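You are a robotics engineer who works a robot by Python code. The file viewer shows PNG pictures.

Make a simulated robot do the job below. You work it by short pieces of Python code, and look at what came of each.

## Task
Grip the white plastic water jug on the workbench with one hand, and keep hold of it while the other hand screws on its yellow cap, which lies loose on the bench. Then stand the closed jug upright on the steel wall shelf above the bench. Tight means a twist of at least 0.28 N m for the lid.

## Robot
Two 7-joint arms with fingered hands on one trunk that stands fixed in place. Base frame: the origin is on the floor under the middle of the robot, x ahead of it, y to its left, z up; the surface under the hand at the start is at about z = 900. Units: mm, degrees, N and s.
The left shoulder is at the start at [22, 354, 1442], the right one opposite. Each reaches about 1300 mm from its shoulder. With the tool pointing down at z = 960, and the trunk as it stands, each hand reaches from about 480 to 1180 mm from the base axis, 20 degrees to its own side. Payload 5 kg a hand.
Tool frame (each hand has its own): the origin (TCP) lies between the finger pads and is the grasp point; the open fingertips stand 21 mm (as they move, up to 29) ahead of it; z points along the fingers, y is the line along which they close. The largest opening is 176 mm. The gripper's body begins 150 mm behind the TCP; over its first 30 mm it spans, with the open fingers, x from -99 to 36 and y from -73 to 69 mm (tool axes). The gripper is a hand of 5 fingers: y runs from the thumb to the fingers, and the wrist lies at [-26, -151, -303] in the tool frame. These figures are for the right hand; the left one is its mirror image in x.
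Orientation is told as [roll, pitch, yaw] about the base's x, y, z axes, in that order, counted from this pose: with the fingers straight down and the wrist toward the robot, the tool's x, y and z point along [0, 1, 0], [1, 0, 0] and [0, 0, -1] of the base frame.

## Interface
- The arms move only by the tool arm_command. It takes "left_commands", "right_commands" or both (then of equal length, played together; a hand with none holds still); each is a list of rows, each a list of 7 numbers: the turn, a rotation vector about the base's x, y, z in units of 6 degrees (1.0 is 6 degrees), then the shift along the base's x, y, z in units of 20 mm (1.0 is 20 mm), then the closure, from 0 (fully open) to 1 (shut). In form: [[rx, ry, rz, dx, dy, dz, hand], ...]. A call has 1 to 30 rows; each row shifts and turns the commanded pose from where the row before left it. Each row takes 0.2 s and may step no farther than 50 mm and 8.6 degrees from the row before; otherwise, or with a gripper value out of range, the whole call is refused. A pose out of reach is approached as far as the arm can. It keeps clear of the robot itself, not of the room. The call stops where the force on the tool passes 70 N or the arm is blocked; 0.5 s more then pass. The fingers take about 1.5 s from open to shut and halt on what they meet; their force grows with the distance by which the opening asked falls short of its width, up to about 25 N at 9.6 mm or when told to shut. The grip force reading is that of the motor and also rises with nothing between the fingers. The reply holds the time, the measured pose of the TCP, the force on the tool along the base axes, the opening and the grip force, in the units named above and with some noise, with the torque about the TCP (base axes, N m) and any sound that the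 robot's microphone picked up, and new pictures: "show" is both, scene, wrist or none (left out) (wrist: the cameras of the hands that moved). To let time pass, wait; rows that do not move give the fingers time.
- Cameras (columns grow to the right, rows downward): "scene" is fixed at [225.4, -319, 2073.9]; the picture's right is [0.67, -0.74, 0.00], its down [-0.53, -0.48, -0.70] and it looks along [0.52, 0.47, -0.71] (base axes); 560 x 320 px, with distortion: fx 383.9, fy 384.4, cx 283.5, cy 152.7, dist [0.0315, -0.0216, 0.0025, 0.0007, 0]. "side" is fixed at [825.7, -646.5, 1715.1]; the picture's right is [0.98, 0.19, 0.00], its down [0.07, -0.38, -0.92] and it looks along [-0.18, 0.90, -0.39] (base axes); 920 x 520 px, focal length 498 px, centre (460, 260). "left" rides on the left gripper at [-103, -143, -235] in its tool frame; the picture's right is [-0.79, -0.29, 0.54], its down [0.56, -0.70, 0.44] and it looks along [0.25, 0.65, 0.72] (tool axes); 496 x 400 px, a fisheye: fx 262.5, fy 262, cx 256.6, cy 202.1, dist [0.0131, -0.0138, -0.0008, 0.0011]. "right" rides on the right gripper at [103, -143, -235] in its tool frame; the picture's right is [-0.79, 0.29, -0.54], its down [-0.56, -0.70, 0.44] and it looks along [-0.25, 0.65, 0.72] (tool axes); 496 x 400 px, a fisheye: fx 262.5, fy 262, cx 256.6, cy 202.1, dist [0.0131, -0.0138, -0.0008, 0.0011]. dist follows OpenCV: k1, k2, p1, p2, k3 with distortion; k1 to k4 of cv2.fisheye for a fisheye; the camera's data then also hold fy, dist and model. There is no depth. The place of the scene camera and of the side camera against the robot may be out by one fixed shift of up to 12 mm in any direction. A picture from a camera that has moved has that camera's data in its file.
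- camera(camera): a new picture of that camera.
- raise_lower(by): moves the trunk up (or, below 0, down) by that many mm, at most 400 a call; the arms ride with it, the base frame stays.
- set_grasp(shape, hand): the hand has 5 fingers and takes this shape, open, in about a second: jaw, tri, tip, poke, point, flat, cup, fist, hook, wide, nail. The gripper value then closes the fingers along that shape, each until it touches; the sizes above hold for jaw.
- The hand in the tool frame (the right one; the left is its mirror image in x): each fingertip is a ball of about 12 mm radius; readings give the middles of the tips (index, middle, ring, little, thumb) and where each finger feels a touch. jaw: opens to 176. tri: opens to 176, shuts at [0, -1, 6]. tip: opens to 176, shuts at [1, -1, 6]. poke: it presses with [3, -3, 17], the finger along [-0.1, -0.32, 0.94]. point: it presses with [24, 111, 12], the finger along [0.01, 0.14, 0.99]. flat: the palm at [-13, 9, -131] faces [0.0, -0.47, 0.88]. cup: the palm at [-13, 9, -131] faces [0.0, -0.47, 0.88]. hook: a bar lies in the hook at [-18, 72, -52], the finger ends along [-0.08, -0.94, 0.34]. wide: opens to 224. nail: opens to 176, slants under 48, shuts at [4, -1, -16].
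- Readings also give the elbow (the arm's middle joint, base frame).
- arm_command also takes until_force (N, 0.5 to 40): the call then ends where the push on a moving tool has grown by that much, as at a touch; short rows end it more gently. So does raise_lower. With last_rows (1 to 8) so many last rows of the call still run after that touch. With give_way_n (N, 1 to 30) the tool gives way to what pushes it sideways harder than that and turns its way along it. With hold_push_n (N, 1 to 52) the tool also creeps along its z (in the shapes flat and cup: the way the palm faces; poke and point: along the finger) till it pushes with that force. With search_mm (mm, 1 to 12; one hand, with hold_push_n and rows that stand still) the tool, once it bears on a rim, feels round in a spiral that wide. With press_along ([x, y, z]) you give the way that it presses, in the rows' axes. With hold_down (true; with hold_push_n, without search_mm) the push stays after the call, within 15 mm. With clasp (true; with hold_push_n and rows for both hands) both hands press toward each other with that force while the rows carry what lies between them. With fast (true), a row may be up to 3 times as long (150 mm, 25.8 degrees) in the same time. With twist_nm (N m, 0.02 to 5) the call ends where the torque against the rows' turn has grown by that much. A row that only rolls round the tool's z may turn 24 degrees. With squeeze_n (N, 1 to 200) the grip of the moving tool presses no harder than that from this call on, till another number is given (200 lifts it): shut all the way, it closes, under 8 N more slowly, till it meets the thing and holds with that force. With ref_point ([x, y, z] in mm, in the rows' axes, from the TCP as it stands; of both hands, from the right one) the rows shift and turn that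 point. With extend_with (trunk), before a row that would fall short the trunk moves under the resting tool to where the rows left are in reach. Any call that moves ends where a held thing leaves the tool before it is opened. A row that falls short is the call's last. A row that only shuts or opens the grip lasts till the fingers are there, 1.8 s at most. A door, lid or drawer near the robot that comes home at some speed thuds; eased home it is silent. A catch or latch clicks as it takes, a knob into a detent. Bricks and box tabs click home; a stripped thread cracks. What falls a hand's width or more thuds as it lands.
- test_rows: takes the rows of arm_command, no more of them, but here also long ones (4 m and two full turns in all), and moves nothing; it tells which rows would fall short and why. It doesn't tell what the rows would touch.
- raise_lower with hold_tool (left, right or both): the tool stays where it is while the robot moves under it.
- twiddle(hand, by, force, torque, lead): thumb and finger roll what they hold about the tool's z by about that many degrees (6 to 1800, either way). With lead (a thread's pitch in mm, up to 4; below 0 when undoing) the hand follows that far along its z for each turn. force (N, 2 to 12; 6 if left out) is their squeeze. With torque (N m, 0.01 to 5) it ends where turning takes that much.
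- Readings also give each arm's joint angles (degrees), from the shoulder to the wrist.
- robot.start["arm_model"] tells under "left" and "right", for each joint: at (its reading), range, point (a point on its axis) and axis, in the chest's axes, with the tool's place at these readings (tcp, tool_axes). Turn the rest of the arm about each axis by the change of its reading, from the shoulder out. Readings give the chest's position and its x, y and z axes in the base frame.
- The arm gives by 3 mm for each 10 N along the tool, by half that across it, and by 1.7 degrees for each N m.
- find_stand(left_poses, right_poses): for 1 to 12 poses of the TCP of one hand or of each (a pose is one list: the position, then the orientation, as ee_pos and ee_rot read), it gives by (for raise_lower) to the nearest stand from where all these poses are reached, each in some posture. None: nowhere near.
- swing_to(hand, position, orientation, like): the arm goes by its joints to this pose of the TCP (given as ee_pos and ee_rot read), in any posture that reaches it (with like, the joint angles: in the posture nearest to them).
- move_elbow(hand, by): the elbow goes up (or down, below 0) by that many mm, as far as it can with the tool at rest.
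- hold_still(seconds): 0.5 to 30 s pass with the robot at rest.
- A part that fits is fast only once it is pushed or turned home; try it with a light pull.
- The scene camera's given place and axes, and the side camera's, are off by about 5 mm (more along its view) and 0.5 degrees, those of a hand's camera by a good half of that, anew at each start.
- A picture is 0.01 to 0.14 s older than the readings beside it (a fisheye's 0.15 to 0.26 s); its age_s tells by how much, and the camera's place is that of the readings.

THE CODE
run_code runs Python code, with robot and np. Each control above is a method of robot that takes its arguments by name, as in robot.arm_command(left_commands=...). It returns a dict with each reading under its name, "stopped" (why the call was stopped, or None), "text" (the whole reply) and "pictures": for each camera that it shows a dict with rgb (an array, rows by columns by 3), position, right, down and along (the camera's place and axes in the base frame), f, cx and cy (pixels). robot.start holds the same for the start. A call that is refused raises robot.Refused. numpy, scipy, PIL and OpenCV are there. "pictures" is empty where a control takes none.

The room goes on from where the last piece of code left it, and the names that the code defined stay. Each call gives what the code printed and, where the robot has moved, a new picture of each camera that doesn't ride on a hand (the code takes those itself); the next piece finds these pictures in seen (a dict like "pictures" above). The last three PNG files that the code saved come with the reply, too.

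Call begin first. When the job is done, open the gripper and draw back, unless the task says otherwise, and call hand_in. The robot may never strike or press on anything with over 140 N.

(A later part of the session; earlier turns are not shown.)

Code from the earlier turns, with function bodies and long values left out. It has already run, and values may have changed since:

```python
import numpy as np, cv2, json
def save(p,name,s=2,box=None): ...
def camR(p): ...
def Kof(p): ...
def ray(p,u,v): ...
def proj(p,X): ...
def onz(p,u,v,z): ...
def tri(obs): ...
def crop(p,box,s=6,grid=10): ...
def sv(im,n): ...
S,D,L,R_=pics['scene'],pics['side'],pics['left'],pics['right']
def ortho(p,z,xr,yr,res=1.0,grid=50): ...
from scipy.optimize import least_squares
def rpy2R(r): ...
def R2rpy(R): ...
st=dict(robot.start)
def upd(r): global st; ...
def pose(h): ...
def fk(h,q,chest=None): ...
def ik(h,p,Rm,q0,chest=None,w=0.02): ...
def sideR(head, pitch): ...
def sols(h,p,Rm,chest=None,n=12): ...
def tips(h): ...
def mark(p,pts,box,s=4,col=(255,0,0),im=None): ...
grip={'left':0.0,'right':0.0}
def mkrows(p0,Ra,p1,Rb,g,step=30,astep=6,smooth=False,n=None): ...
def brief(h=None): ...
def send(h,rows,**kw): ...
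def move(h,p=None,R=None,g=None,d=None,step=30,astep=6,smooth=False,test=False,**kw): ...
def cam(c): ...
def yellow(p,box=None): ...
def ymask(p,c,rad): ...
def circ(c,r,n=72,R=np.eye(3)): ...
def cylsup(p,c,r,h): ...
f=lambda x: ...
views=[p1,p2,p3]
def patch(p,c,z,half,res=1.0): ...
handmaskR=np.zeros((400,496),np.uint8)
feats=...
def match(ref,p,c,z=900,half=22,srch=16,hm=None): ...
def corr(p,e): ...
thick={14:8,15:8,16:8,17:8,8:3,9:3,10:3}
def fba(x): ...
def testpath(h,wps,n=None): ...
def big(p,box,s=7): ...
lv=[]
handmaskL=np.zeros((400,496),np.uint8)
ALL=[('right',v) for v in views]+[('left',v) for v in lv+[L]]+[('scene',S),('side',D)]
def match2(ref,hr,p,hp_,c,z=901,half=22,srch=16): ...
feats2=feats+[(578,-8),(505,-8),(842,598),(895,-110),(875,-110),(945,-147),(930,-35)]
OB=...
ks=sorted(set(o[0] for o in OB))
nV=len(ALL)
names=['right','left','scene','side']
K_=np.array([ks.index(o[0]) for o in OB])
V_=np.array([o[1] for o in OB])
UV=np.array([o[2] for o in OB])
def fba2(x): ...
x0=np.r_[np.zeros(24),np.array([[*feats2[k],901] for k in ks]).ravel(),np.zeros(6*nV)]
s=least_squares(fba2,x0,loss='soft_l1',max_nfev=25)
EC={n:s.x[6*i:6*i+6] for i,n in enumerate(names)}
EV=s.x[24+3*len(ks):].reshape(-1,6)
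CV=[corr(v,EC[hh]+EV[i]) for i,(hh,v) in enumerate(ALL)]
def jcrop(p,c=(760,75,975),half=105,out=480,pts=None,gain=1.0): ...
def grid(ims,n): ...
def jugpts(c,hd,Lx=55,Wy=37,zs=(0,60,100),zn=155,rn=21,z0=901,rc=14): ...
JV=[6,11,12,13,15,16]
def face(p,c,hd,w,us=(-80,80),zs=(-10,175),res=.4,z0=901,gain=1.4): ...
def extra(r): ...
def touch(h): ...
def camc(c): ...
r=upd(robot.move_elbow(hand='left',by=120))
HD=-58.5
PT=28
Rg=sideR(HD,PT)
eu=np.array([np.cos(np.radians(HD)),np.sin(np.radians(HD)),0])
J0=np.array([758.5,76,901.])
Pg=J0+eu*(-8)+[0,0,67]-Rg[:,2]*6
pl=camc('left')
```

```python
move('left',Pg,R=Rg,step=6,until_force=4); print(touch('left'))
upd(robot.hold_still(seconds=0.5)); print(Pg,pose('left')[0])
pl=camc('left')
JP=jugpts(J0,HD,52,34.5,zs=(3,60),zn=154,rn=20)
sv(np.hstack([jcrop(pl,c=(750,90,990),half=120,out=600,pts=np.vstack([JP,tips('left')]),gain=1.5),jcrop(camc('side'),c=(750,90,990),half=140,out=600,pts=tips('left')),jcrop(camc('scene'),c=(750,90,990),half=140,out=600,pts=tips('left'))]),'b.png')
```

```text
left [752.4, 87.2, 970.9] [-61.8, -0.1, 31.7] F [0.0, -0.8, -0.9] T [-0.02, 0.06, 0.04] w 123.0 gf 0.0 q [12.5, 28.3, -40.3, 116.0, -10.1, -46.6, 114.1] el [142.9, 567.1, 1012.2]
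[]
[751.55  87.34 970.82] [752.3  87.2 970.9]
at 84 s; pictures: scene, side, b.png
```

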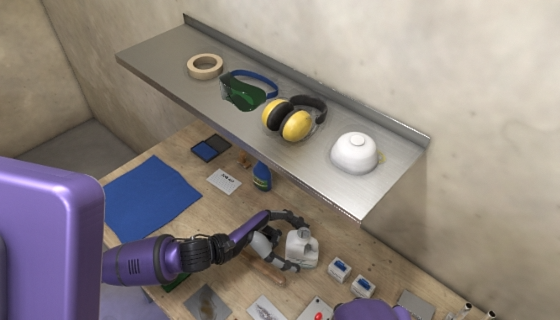

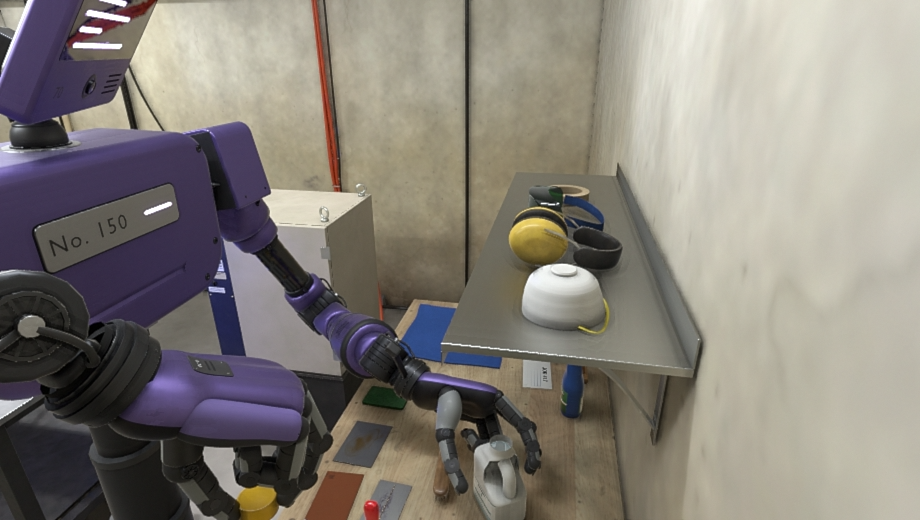

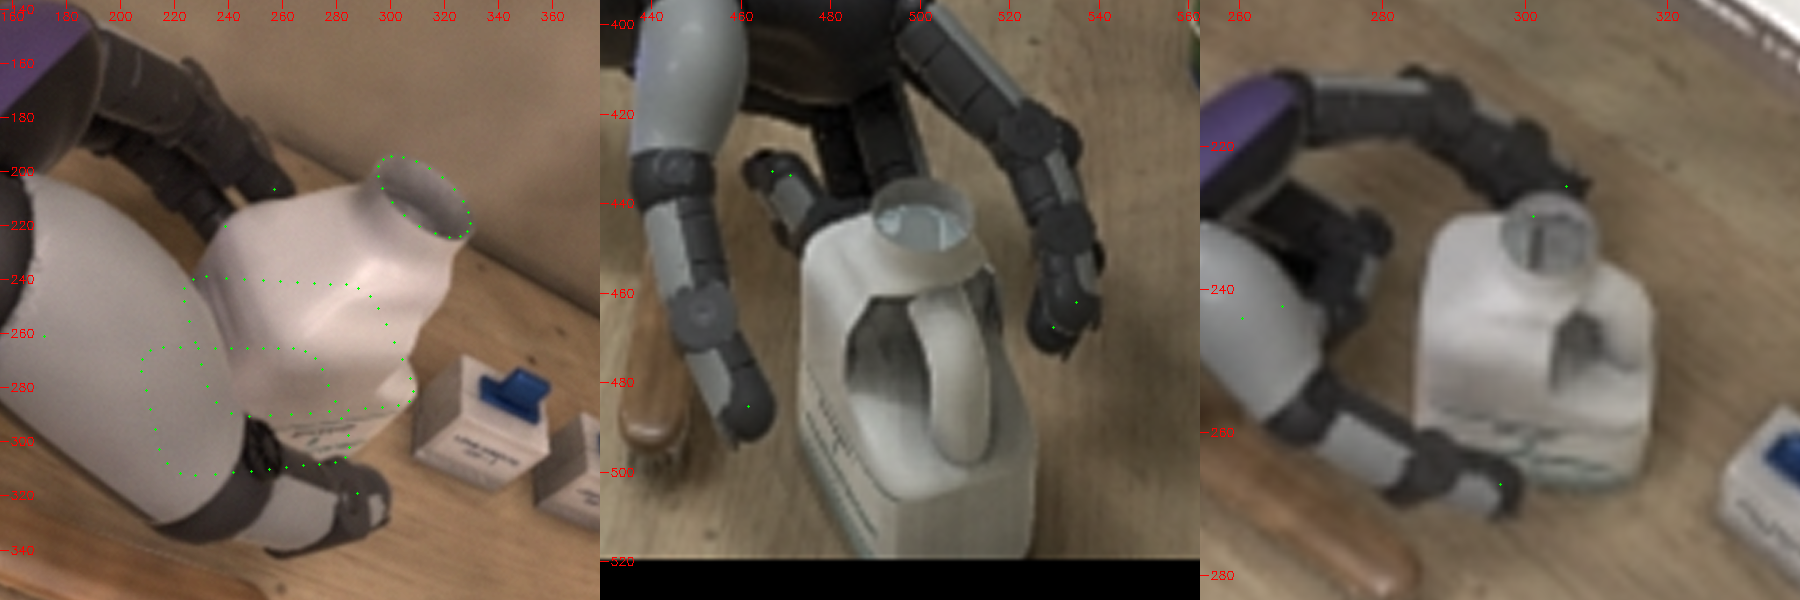

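```python
send('left',[[0,0,0,0,0,0,g] for g in np.linspace(0.33,0.56,6)]); brief('left'); print(touch('left'))
send('left',[[0,0,0,0,0,0,g] for g in np.linspace(0.57,0.70,10)]); brief('left'); print(touch('left'))
send('left',[[0,0,0,0,0,0,1.0]]*4); grip['left']=1.0; brief('left'); print(touch('left'),st['left_fingertips'])
pl0=camc('left'); Pl0=pose('left')
sv(np.hstack([jcrop(pl0,c=(750,90,990),half=120,out=600,pts=np.vstack([JP,tips('left')]),gain=1.5),jcrop(camc('side'),c=(750,90,990),half=140,out=600,pts=JP),jcrop(camc('scene'),c=(750,90,990),half=140,out=600,pts=JP)]),'b.png')
```

```text
left [752.3, 87.2, 970.8] [-61.8, -0.1, 31.7] F [-0.2, 0.1, -0.3] T [0.01, -0.03, 0.01] w 77.7 gf 0.0 q [12.5, 28.3, -40.3, 116.0, -10.1, -46.6, 114.1] el [142.9, 567.1, 1012.2]
[]
left [751.9, 86.8, 970.5] [-61.8, 0.0, 31.7] F [-0.9, -1.3, 0.3] T [-0.01, 0.02, -0.05] w 70.0 gf 25.1 q [12.5, 28.4, -40.3, 116.0, -9.9, -46.6, 114.1] el [142.9, 567.1, 1012.2]
['left_touch: [[-15.0, 38.1, 7.6], [14.8, 36.5, 5.4], -, -, [0.5, -36.6, 5.1]]']
left [751.9, 86.8, 970.5] [-61.8, 0.0, 31.7] F [-1.1, -0.8, 0.1] T [-0.06, 0.07, -0.03] w 70.0 gf 25.1 q [12.5, 28.4, -40.3, 116.0, -9.9, -46.6, 114.1] el [142.9, 567.1, 1012.2]
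['left_touch: [[-15.5, 38.1, 7.3], [15.2, 36.5, 6.4], -, -, [0.8, -37.5, 4.5]]'] [[-14.7, 47.4, 7.2], [14.1, 47.1, 5.6], [44.1, -7.8, -113.7], [65.3, -9.2, -122.6], [0.0, -46.4, 5.0]]
at 90 s; pictures: scene, side, b.png
```

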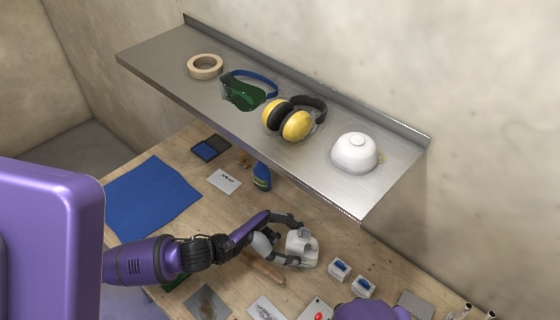

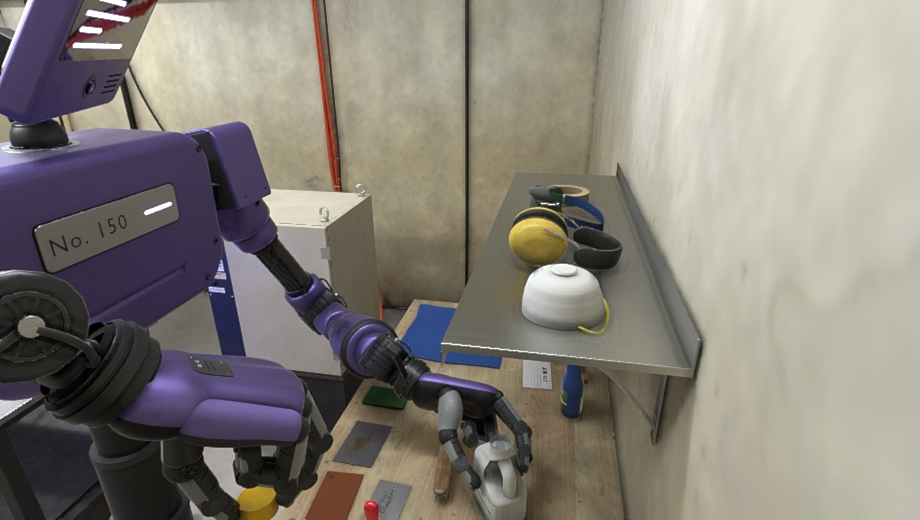

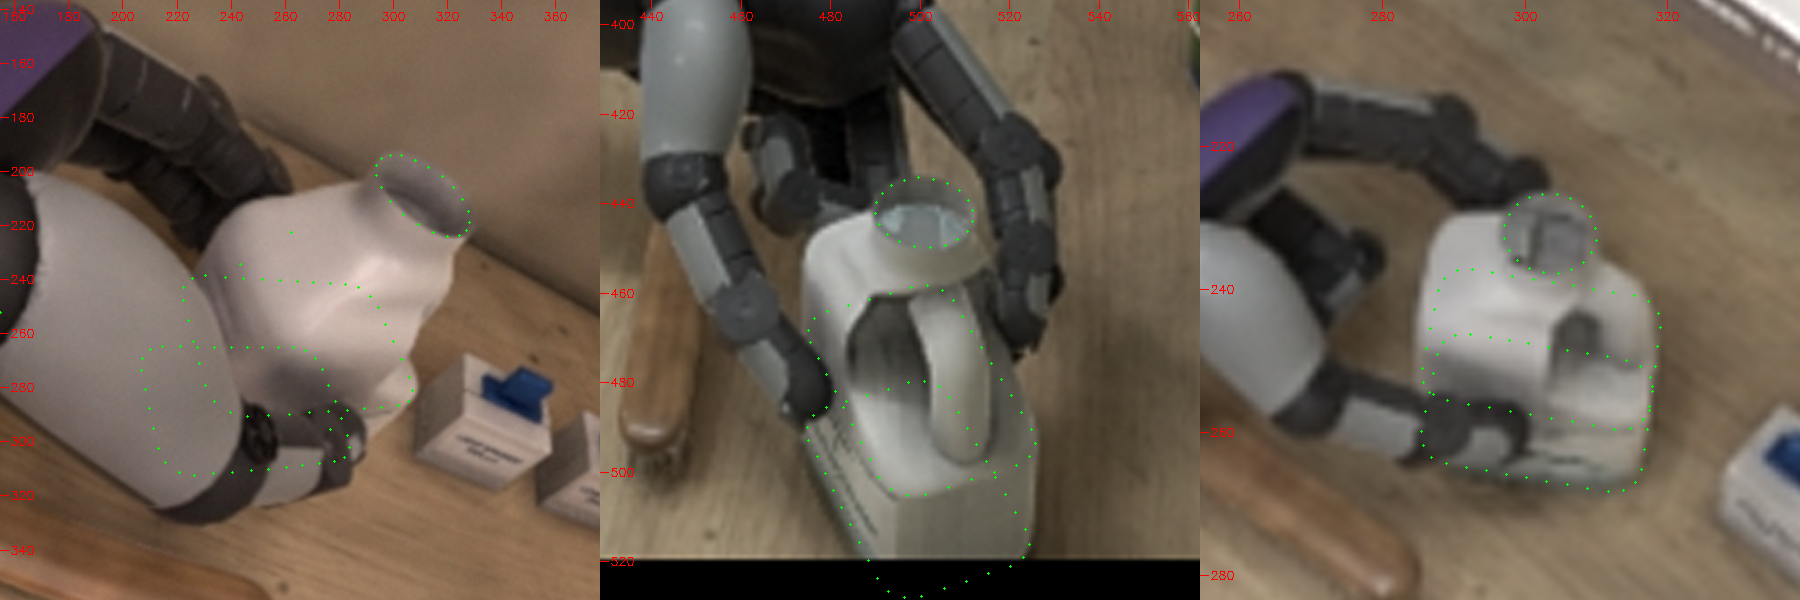

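```python
JPt=(JP-Pl0[0])@Pl0[1]   # jug model in the left tool frame
def jugnow():
    p,Rm=pose('left'); return JPt@Rm.T+p
move('left',d=(0,0,20),step=3,smooth=True)
r=upd(robot.hold_still(seconds=1)); print(st['left_mean force'],touch('left')); brief('left')
pl=camc('left'); c=pose('left')[0]+[0,0,20]
sv(np.hstack([jcrop(pl,c=c,half=120,out=600,pts=jugnow(),gain=1.5),jcrop(camc('side'),c=c,half=140,out=600,pts=jugnow()),jcrop(camc('scene'),c=c,half=140,out=600,pts=jugnow())]),'b.png')
testpath('right',[((520,100,1200),(0,0,80)),((555,410,1130),(0,0,90)),((555,410,1070),(0,0,90)),((555,410,1070),(0,0,30)),((555,410,1070),(0,0,-20))])
```

```text
left [752.3, 86.9, 990.5] [-61.8, 0.1, 31.8] F [1.6, -0.5, -8.7] T [0.07, 0.08, -0.02] w 69.7 gf 24.7 q [13.3, 28.5, -39.9, 117.9, -8.5, -48.8, 113.2] el [149.3, 573.0, 1016.0]
[0.17, -0.02, -8.52] ['left_touch: [[-15.8, 37.8, 7.6], [14.8, 37.3, 6.0], -, -, [-0.6, -35.7, 5.0]]']
left [752.2, 86.9, 990.4] [-61.9, 0.0, 31.8] F [0.8, -0.2, -8.7] T [0.08, 0.1, 0.03] w 69.7 gf 24.8 q [13.2, 28.5, -39.9, 117.8, -8.6, -48.8, 113.2] el [149.3, 573.0, 1016.0]
right hand would fall short: row 26, 27, 28, 29, 30 (row 26: joint 2 at its end (1 is at the shoulder); short by 0.0 mm and 5.0 degrees; no clear posture reaches the last pose from here; it does with the tool turned by [27.0, 13.0, 0.0] degrees about the base axes; with extend_with the robot looks for a place from which the rows are in reach)
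right fingertips at the last pose, as now bent (base frame): [[586.0, 417.0, 1062.0], [576.0, 388.0, 1063.0], [532.0, 374.0, 1184.0], [523.0, 355.0, 1193.0], [524.0, 423.0, 1064.0]]
at 93 s; pictures: scene, side, b.png
```

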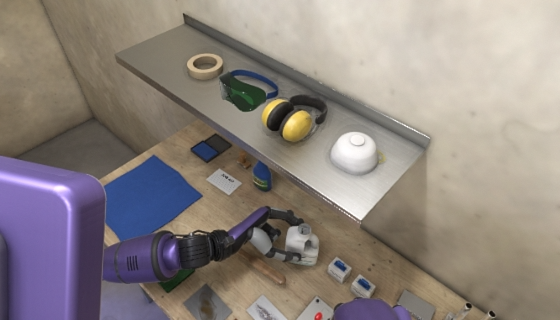

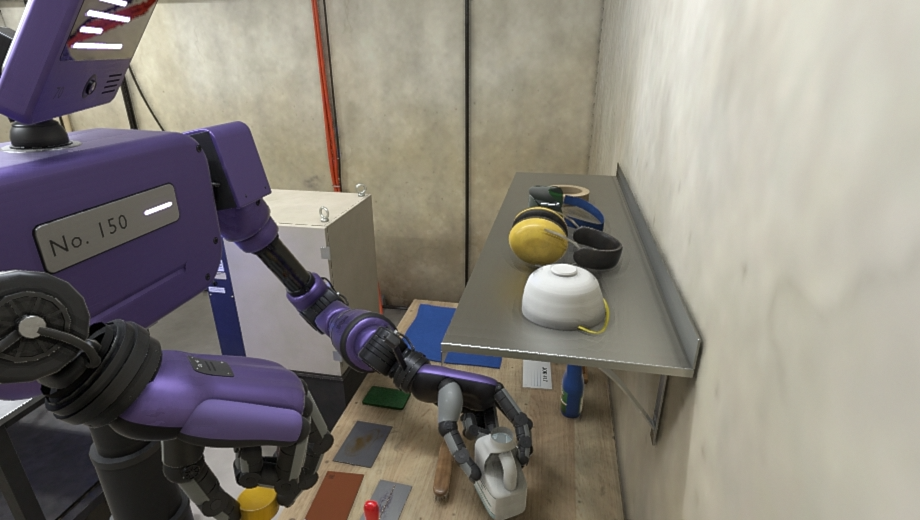

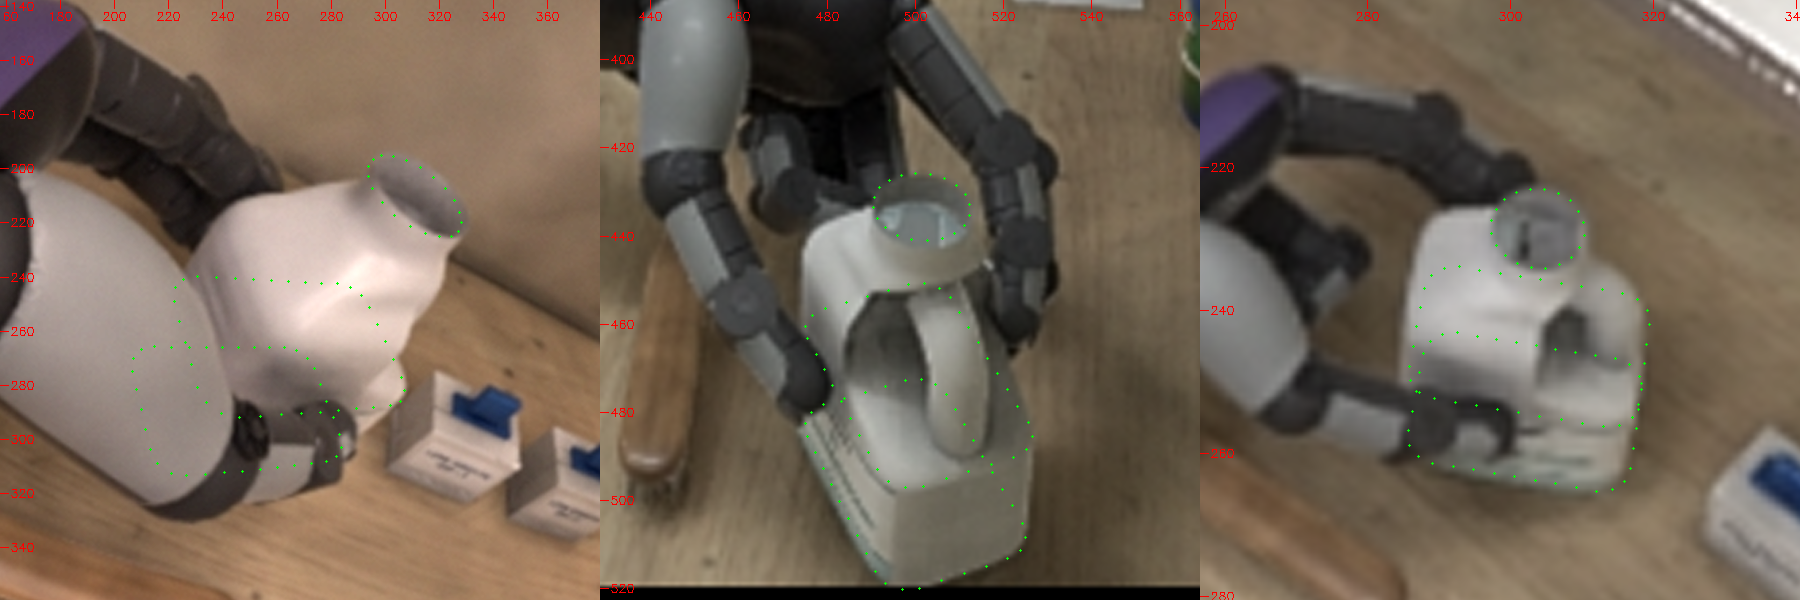

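```python
off=Pl0[0]-J0; J1=np.array([555,410,901.])
testpath('left',[((752,87,1062),Rg),(J1+off+[0,0,92],Rg),(J1+off,Rg)])
move('left',(750,91,1062),R=Rg,step=9,smooth=True)
move('left',J1+off+[0,0,92],R=Rg,step=21,smooth=True); print(touch('left'))
move('left',J1+off+[0,0,15],R=Rg,step=9,smooth=True); print(touch('left'))
pl=camc('left'); c=pose('left')[0]+[0,0,20]
sv(np.hstack([jcrop(pl,c=c,half=160,out=600,pts=jugnow(),gain=1.5),jcrop(camc('side'),c=c,half=200,out=600,pts=jugnow()),jcrop(camc('scene'),c=c,half=200,out=600,pts=jugnow())]),'b.png')
```

```text
every row is in reach
left fingertips at the last pose, as now bent (base frame): [[595.0, 435.0, 981.0], [586.0, 447.0, 955.0], [477.0, 521.0, 986.0], [467.0, 535.0, 971.0], [509.0, 393.0, 969.0]]
left [749.5, 91.1, 1062.1] [-62.0, 0.2, 31.6] F [0.8, 0.3, -8.4] T [0.09, 0.07, -0.04] w 69.1 gf 25.1 q [17.6, 30.2, -39.3, 123.9, -2.8, -56.3, 111.6] el [181.0, 582.7, 1033.5]
left [548.8, 421.7, 1062.8] [-61.9, -0.6, 31.1] F [0.3, -1.1, -7.6] T [0.14, 0.09, 0.02] w 68.7 gf 24.9 q [-53.8, 63.0, 21.5, 137.4, -1.1, -18.1, 129.6] el [-130.3, 803.1, 1296.0]
['left_touch: [[-14.6, 37.8, 7.2], [16.5, 36.1, 7.3], -, -, [0.8, -36.2, 5.2]]']
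left [547.8, 420.3, 984.2] [-61.9, 0.1, 31.7] F [-0.6, -0.8, -8.2] T [0.09, 0.03, 0.03] w 68.8 gf 25.3 q [-45.3, 57.6, 9.1, 130.9, -6.7, -14.6, 127.7] el [-141.2, 778.0, 1235.4]
['left_touch: [[-13.5, 38.5, 7.1], [15.8, 37.1, 6.7], -, -, [1.7, -36.3, 4.4]]']
at 106 s; pictures: scene, side, b.png
```

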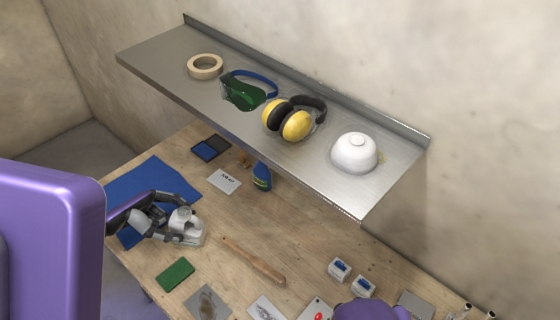

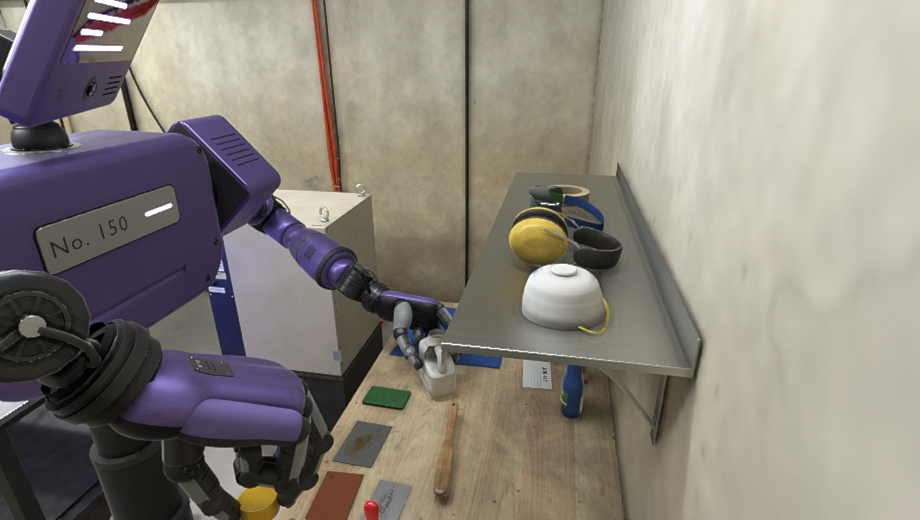

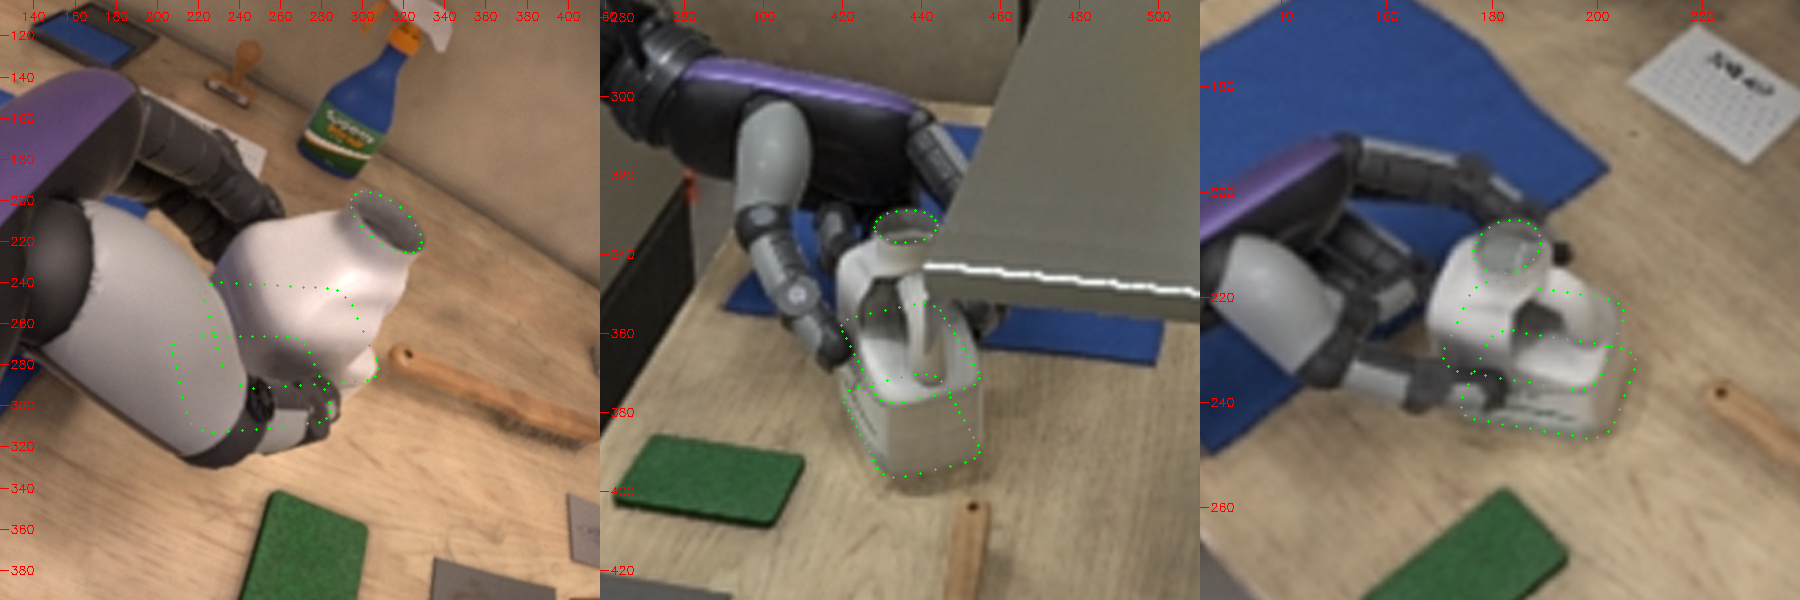

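```python
move('left',d=(0,0,-9),step=3)
move('left',d=(0,0,-9),step=1,until_force=6)
r=upd(robot.hold_still(seconds=1)); print(st['left_mean force']); brief('left')
N=jugnow()[-20:].mean(0); print('neck',N)
testpath('right',[((520,100,1200),(0,0,80)),((N[0],N[1],1140),(0,0,90))])
```

```text
left [547.2, 420.2, 976.8] [-62.0, 0.1, 31.8] F [0.0, 0.2, -8.8] T [0.07, 0.04, -0.03] w 68.8 gf 25.0 q [-44.3, 56.8, 7.8, 130.0, -7.0, -14.0, 127.1] el [-143.9, 776.0, 1228.4]
  > stopped in row 8 (left hand): the force on the tool changed by as much as was asked; the commanded pose now lies on the row's line, as far along as the tool got
STOPPED stopped in row 8 (left hand): the force on the tool changed by as much as was asked; the commanded pose now lies on the row's line, as far along as the tool got
left [546.9, 421.0, 972.7] [-62.1, 0.1, 31.7] F [-0.8, 0.0, -4.9] T [0.03, -0.04, -0.01] w 68.8 gf 24.9 q [-44.0, 56.6, 7.2, 129.3, -8.8, -13.4, 128.6] el [-142.7, 773.5, 1225.4]
[-0.24, 0.16, -6.08]
left [546.9, 421.0, 972.8] [-62.1, 0.0, 31.7] F [-0.2, 0.3, -7.3] T [0.0, -0.02, 0.02] w 68.8 gf 25.6 q [-44.0, 56.6, 7.2, 129.3, -8.8, -13.5, 128.6] el [-142.7, 773.5, 1225.4]
neck [ 553.27  410.58 1057.37]
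every row is in reach
right fingertips at the last pose, as now bent (base frame): [[538.0, 440.0, 1134.0], [569.0, 441.0, 1134.0], [597.0, 404.0, 1255.0], [618.0, 403.0, 1264.0], [553.0, 380.0, 1136.0]]
at 111 s; pictures: scene, side
```

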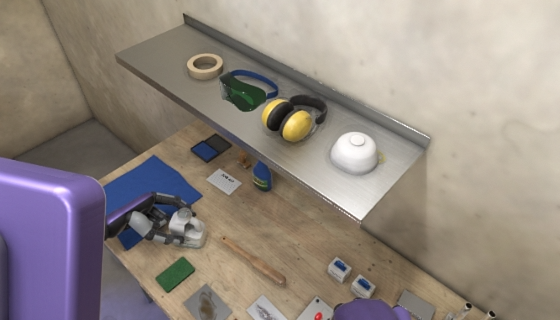

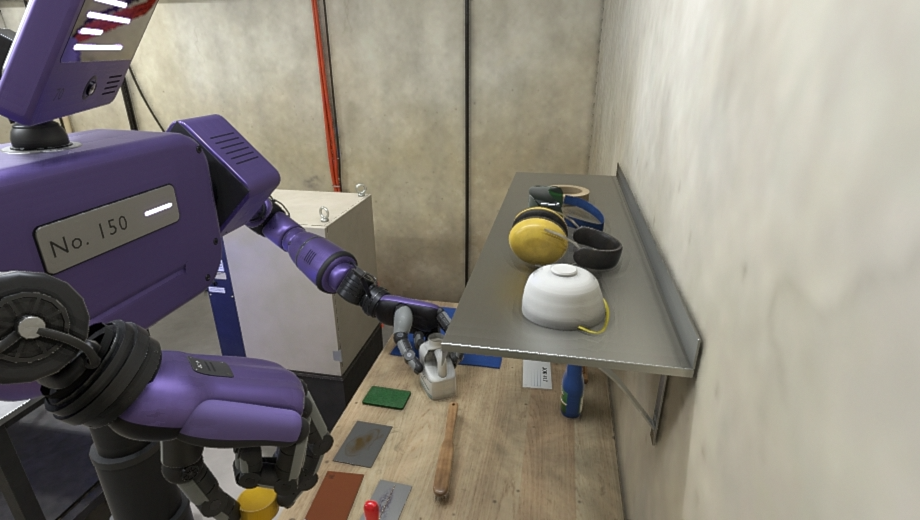

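```python
def nudge(h,d,rv=(0,0,0),n=1,**kw):
    row=list(np.array(rv,float)/6/n)+list(np.array(d,float)/20/n)+[grip[h]]
    return send(h,[row]*n,**kw)
for i in range(4):
    nudge('left',(0,0,-0.8)); upd(robot.hold_still(seconds=1)); print(st['left_mean force'],st['left_ee_pos'],st['left_torque'])
    if st['left_mean force'][2]>-1.5: break
pl_before=camc('left')
move('right',(520,100,1200),(0,0,80))
move('right',(N[0],N[1]-2,1150),(0,0,90),smooth=True)
upd(robot.hold_still(seconds=0.5)); brief()
pr=camc('right'); pl=camc('left')
save(pr,'a.png',2); save(pl,'b.png',2)
```

```text
[0.06, 0.76, -5.78] [546.7, 420.7, 972.7] [0.03, -0.03, 0.02]
[0.01, 0.34, -4.16] [547.2, 420.5, 969.9] [0.04, -0.06, -0.02]
[-0.83, -0.19, -2.11] [547.4, 420.7, 969.6] [0.01, -0.1, 0.0]
[-0.83, -0.71, 1.28] [547.4, 420.9, 971.5] [0.04, -0.12, -0.09]
right [519.8, 99.2, 1201.3] [-0.1, 1.0, 79.9] F [-0.3, -0.4, 0.6] T [0.02, -0.04, -0.08] w 37.8 gf 14.1 q [90.7, 21.8, -82.4, 116.1, 83.3, -62.1, 16.3] el [495.5, -507.9, 1461.0]
right [552.8, 410.4, 1150.1] [0.1, -0.8, 89.9] F [0.0, 0.3, 0.0] T [0.04, -0.09, -0.03] w 37.8 gf 14.0 q [89.1, -13.3, -87.2, 73.9, 89.2, -54.8, -3.3] el [498.3, -205.8, 1440.7]
left [547.6, 421.3, 971.5] [-62.1, 0.0, 31.7] F [1.0, 0.1, 0.2] T [-0.03, 0.01, 0.0] w 69.2 gf 25.4 q [-43.6, 56.1, 6.7, 128.8, -8.5, -13.1, 127.7] el [-143.1, 770.9, 1224.4]
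right [553.3, 410.2, 1149.9] [0.0, -0.9, 89.7] F [0.4, 0.1, 0.4] T [0.01, 0.02, -0.01] w 37.8 gf 14.0 q [89.1, -13.1, -87.3, 74.3, 88.9, -54.5, -3.1] el [498.5, -204.7, 1439.6]
at 123 s; pictures: scene, side, a.png, b.png
```

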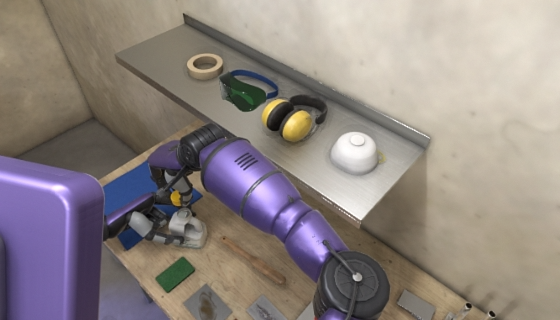

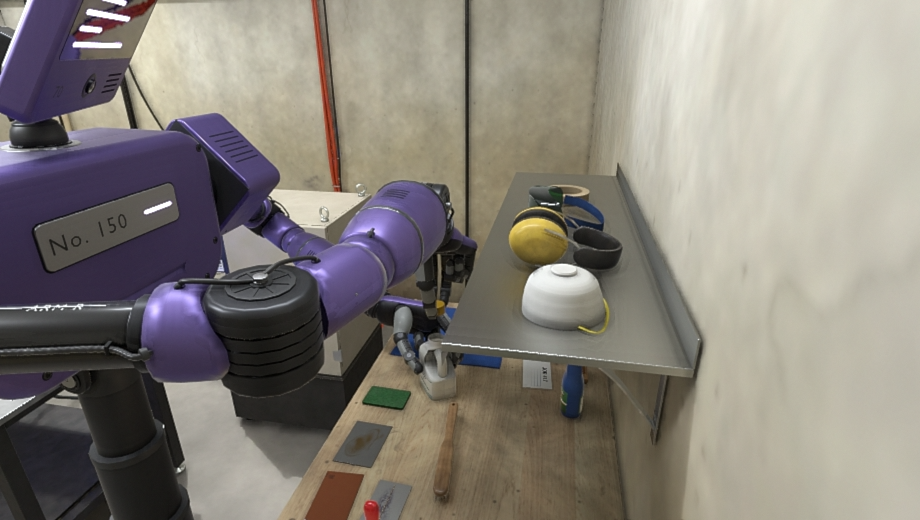

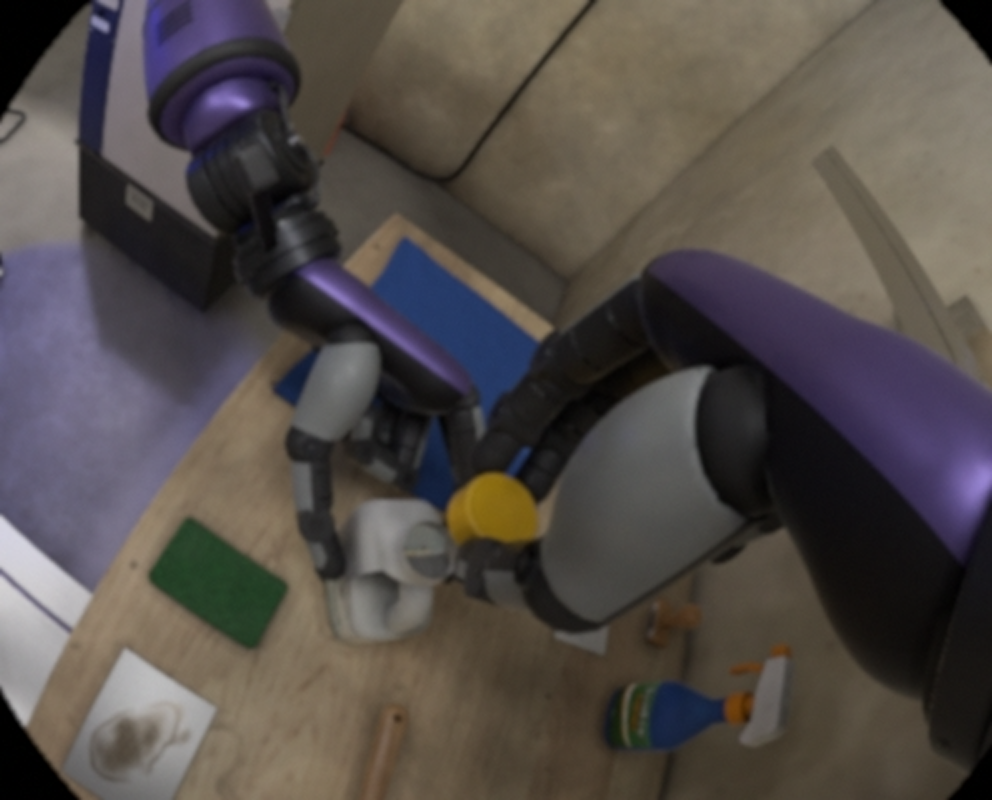

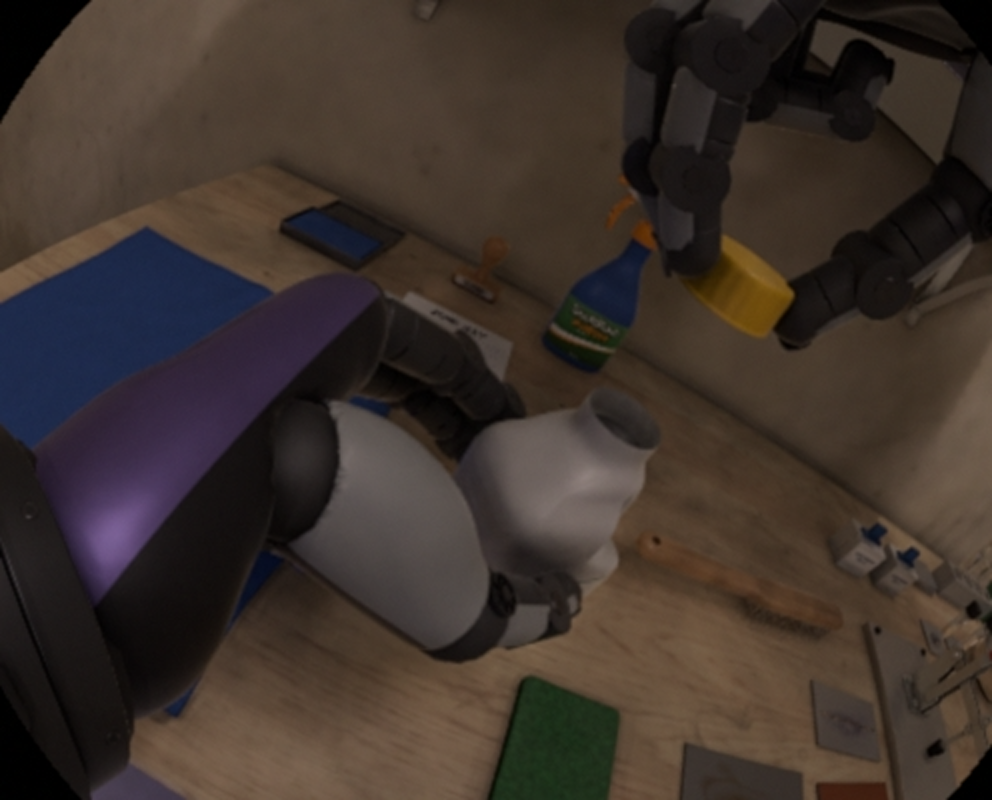

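```python
def cappts(c=(-0.7,2,0),zt=-1,zb=20,r=22.8,n=24):
    p,Rm=pose('right'); return np.vstack([circ((c[0],c[1],zt),r,n),circ((c[0],c[1],zb),r,n)])@Rm.T+p
def look3(N,half=60,dz=20,rn=20,extra_=None,out=600):
    P={c:camc(c) for c in('left','right','side','scene')}
    pts=np.vstack([circ(N,rn,24),cappts()])
    sv(np.hstack([jcrop(P[c],c=np.array(N)+[0,0,dz],half=half,out=out,pts=pts,gain=g) for c,g in(('left',1.7),('right',1.4),('side',1.2))]),'a.png')
    return P
prA,plA=pr,pl
N=jugnow()[-20:].mean(0); print(N)
sv(np.hstack([jcrop(p,c=N,half=35,out=700,pts=circ(N,20,24),gain=1.6) for p in(plA,prA)]),'b.png')
move('right',(N[0]+.7,N[1]-2,1100),(0,0,90),step=10); upd(robot.hold_still(seconds=0.5))
PB=look3(N)
```

```text
[ 553.97  410.88 1056.07]
right [554.3, 407.4, 1098.7] [0.1, -0.3, 90.2] F [0.0, -0.5, 0.4] T [0.07, 0.0, 0.01] w 37.8 gf 13.6 q [85.5, -13.3, -89.1, 73.3, 86.8, -53.2, -4.6] el [494.4, -204.1, 1408.1]
at 125 s; pictures: scene, side, b.png, a.png
```

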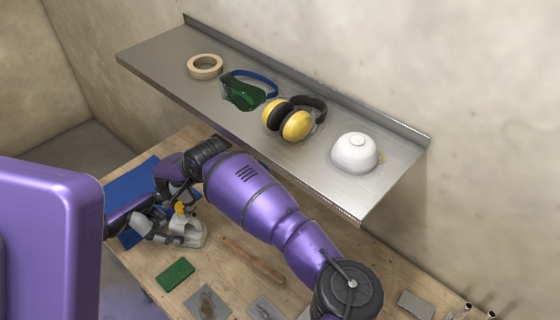

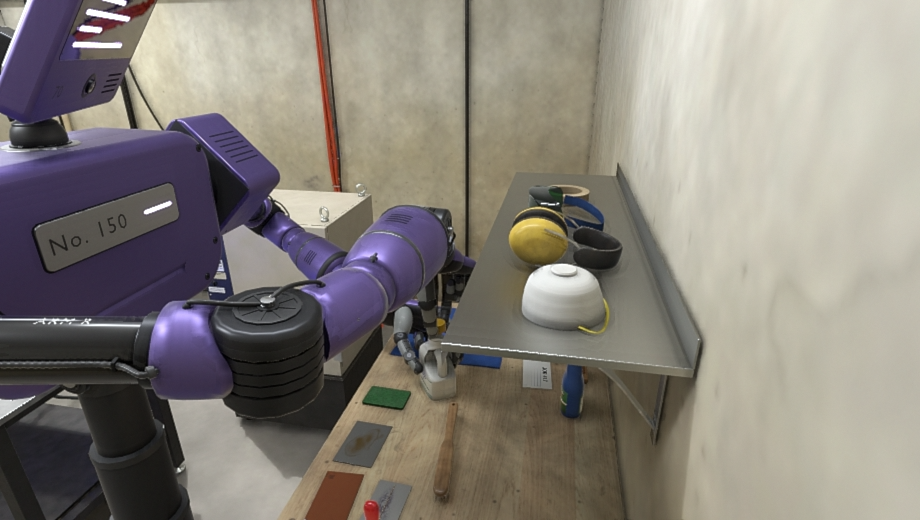

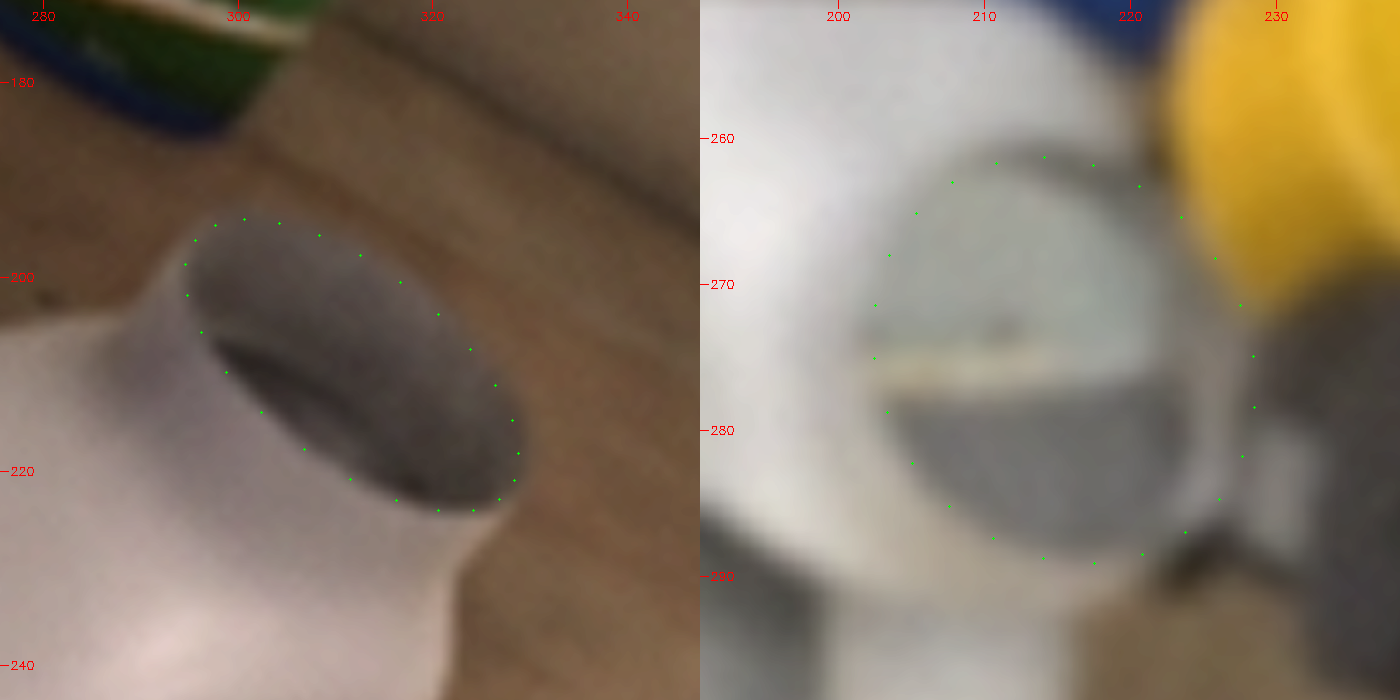

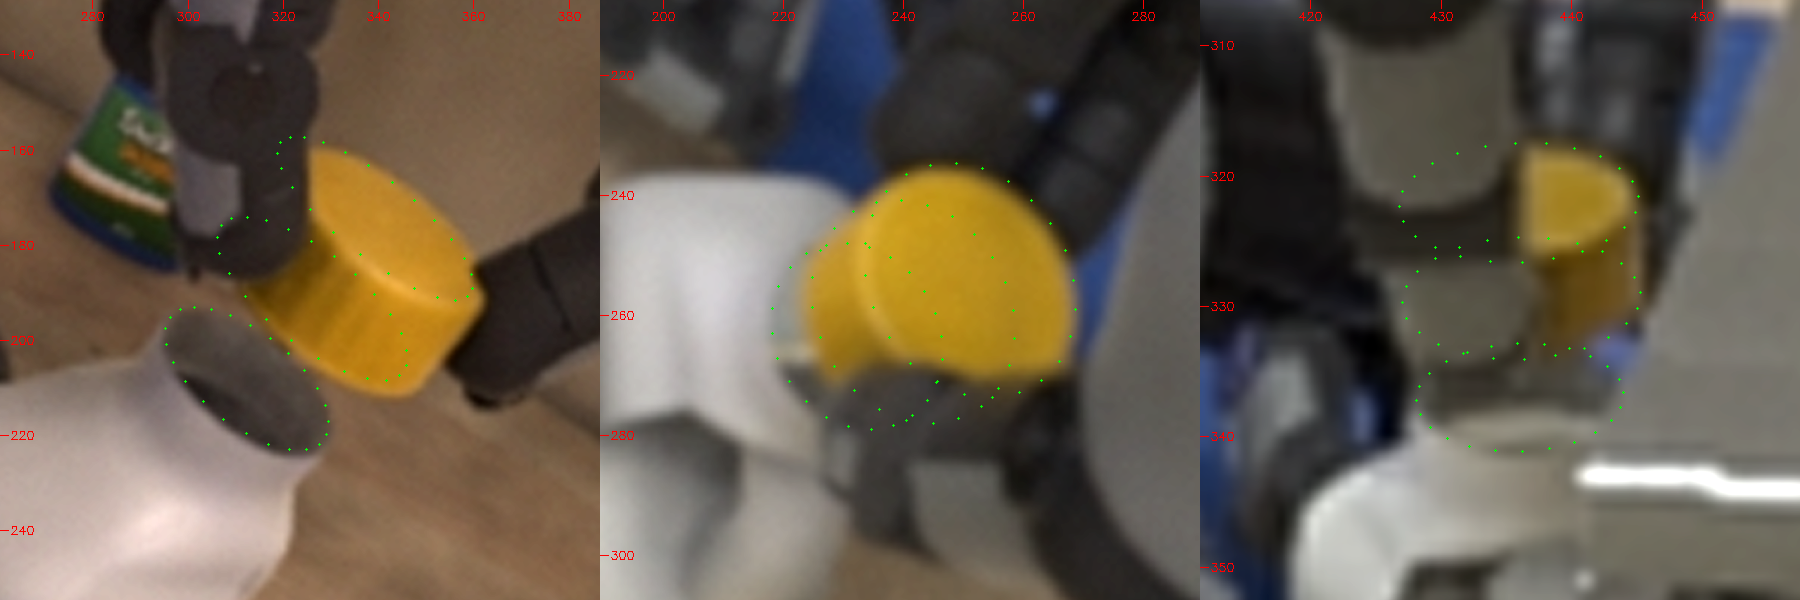

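```python
upd(robot.hold_still(seconds=0.5)); brief('right')
nudge('right',(0,3.8,-16),n=4); upd(robot.hold_still(seconds=0.5)); brief('right')
def upright(p,c,half=50,res=0.15,gain=1.6,pts=None):
    # virtual view on a vertical plane through c facing the camera
    c=np.array(c,float); d=c-p['position']; d[2]=0; d/=np.linalg.norm(d); ex=np.cross(d,[0,0,1.])
    a=np.arange(-half,half,res); U,Z=np.meshgrid(a,-a)
    P=c+U.reshape(-1,1)*ex+Z.reshape(-1,1)*[0,0,1]
    uv=proj(p,P).reshape(U.shape+(2,)).astype(np.float32)
    im=np.clip(cv2.remap(np.asarray(p['rgb']),uv[...,0],uv[...,1],cv2.INTER_CUBIC)*float(gain),0,255).astype(np.uint8)
    for u in range(-half+10,half,10):
        x=int((u+half)/res)
        for z in range(-half+5,half,5): cv2.circle(im,(x,int((half-z)/res)),1,(0,255,0),-1)
        cv2.putText(im,str(u),(x-10,12),0,.4,(255,0,0),1); cv2.putText(im,str(-u),(2,x+4),0,.4,(255,0,0),1)
    return im,ex
def lookU(N):
    P={c:camc(c) for c in('left','side','right')}
    o=[upright(P[c],N,gain=g) for c,g in(('left',1.8),('side',1.2))]; print([x[1] for x in o])
    sv(np.hstack([x[0] for x in o]),'a.png'); return P
PC=lookU(N)
```

```text
right [554.3, 408.2, 1098.6] [0.0, -0.3, 90.2] F [0.8, -1.0, 0.7] T [0.0, 0.0, 0.0] w 38.0 gf 14.0 q [85.5, -13.4, -89.1, 73.2, 86.8, -53.3, -4.6] el [496.3, -202.4, 1409.9]
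right [554.2, 411.9, 1083.7] [0.0, -0.3, 90.2] F [-0.2, -0.2, -0.5] T [0.0, 0.01, 0.02] w 38.5 gf 14.2 q [84.4, -13.9, -89.7, 72.4, 86.1, -52.6, -4.9] el [495.0, -198.6, 1398.5]
[array([-0.33, -0.94,  0.  ]), array([ 0.97,  0.25, -0.  ])]
at 127 s; pictures: scene, side, a.png
```

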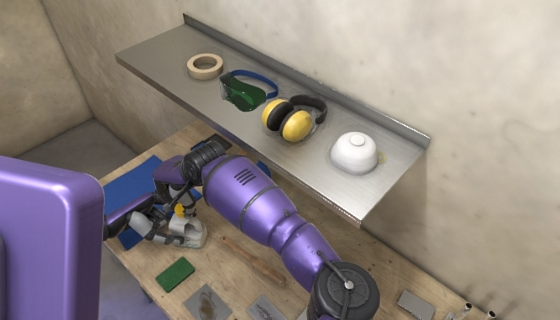

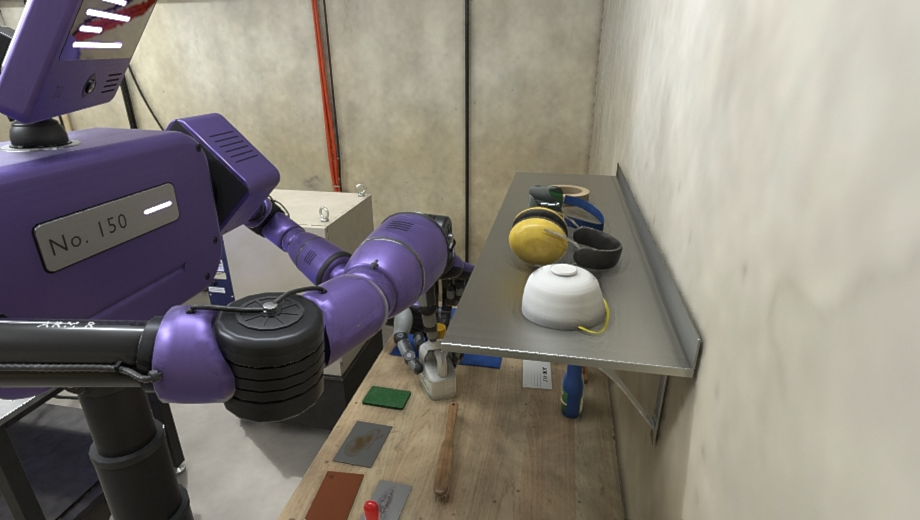

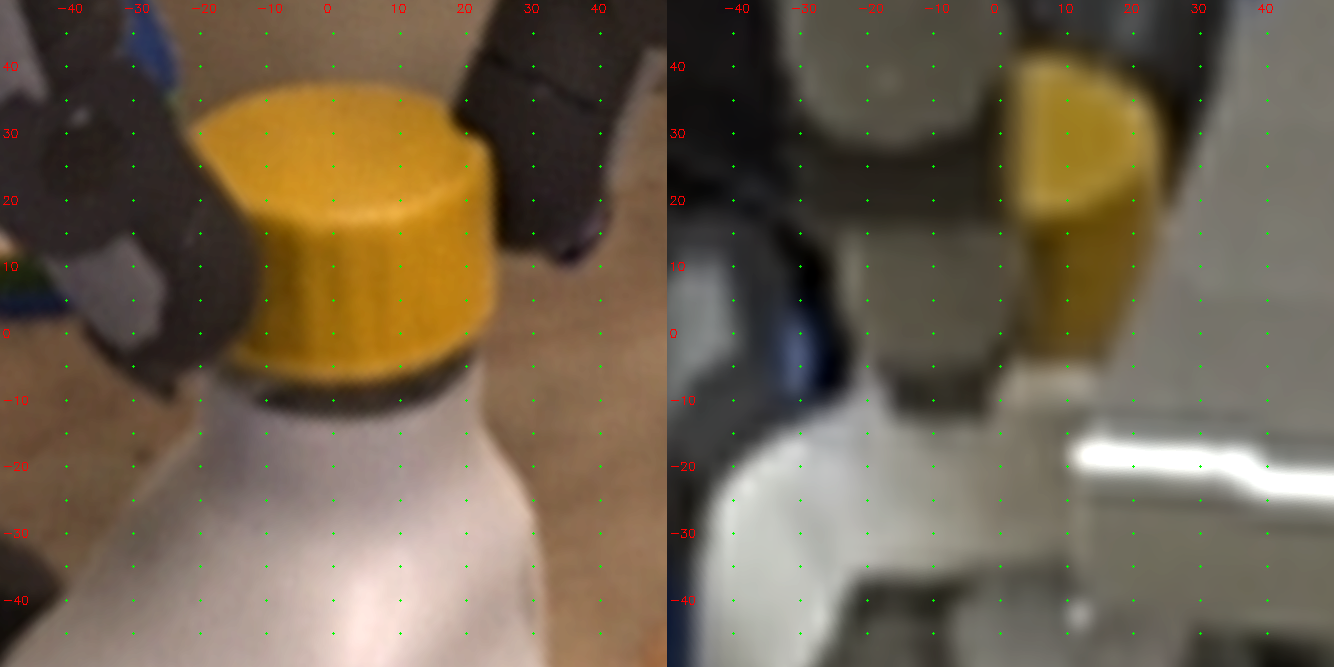

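```python
sv(np.hstack([upright(PB['side'],N,gain=1.3)[0],upright(PC['side'],N,gain=1.3)[0]]),'a.png')
Pr=pose('right')
# cap centre in the right tool frame from the right camera, using the top ellipse
sv(np.hstack([jcrop(PC['right'],c=Pr[0],half=40,out=700,pts=cappts(c=(-0.7,2,0),zt=-1,zb=20)[:24],gain=1.3),jcrop(prA,c=N,half=40,out=700,pts=circ(N,20.7,24),gain=1.3)]),'b.png')
```

```text
at 127 s; pictures: a.png, b.png
```

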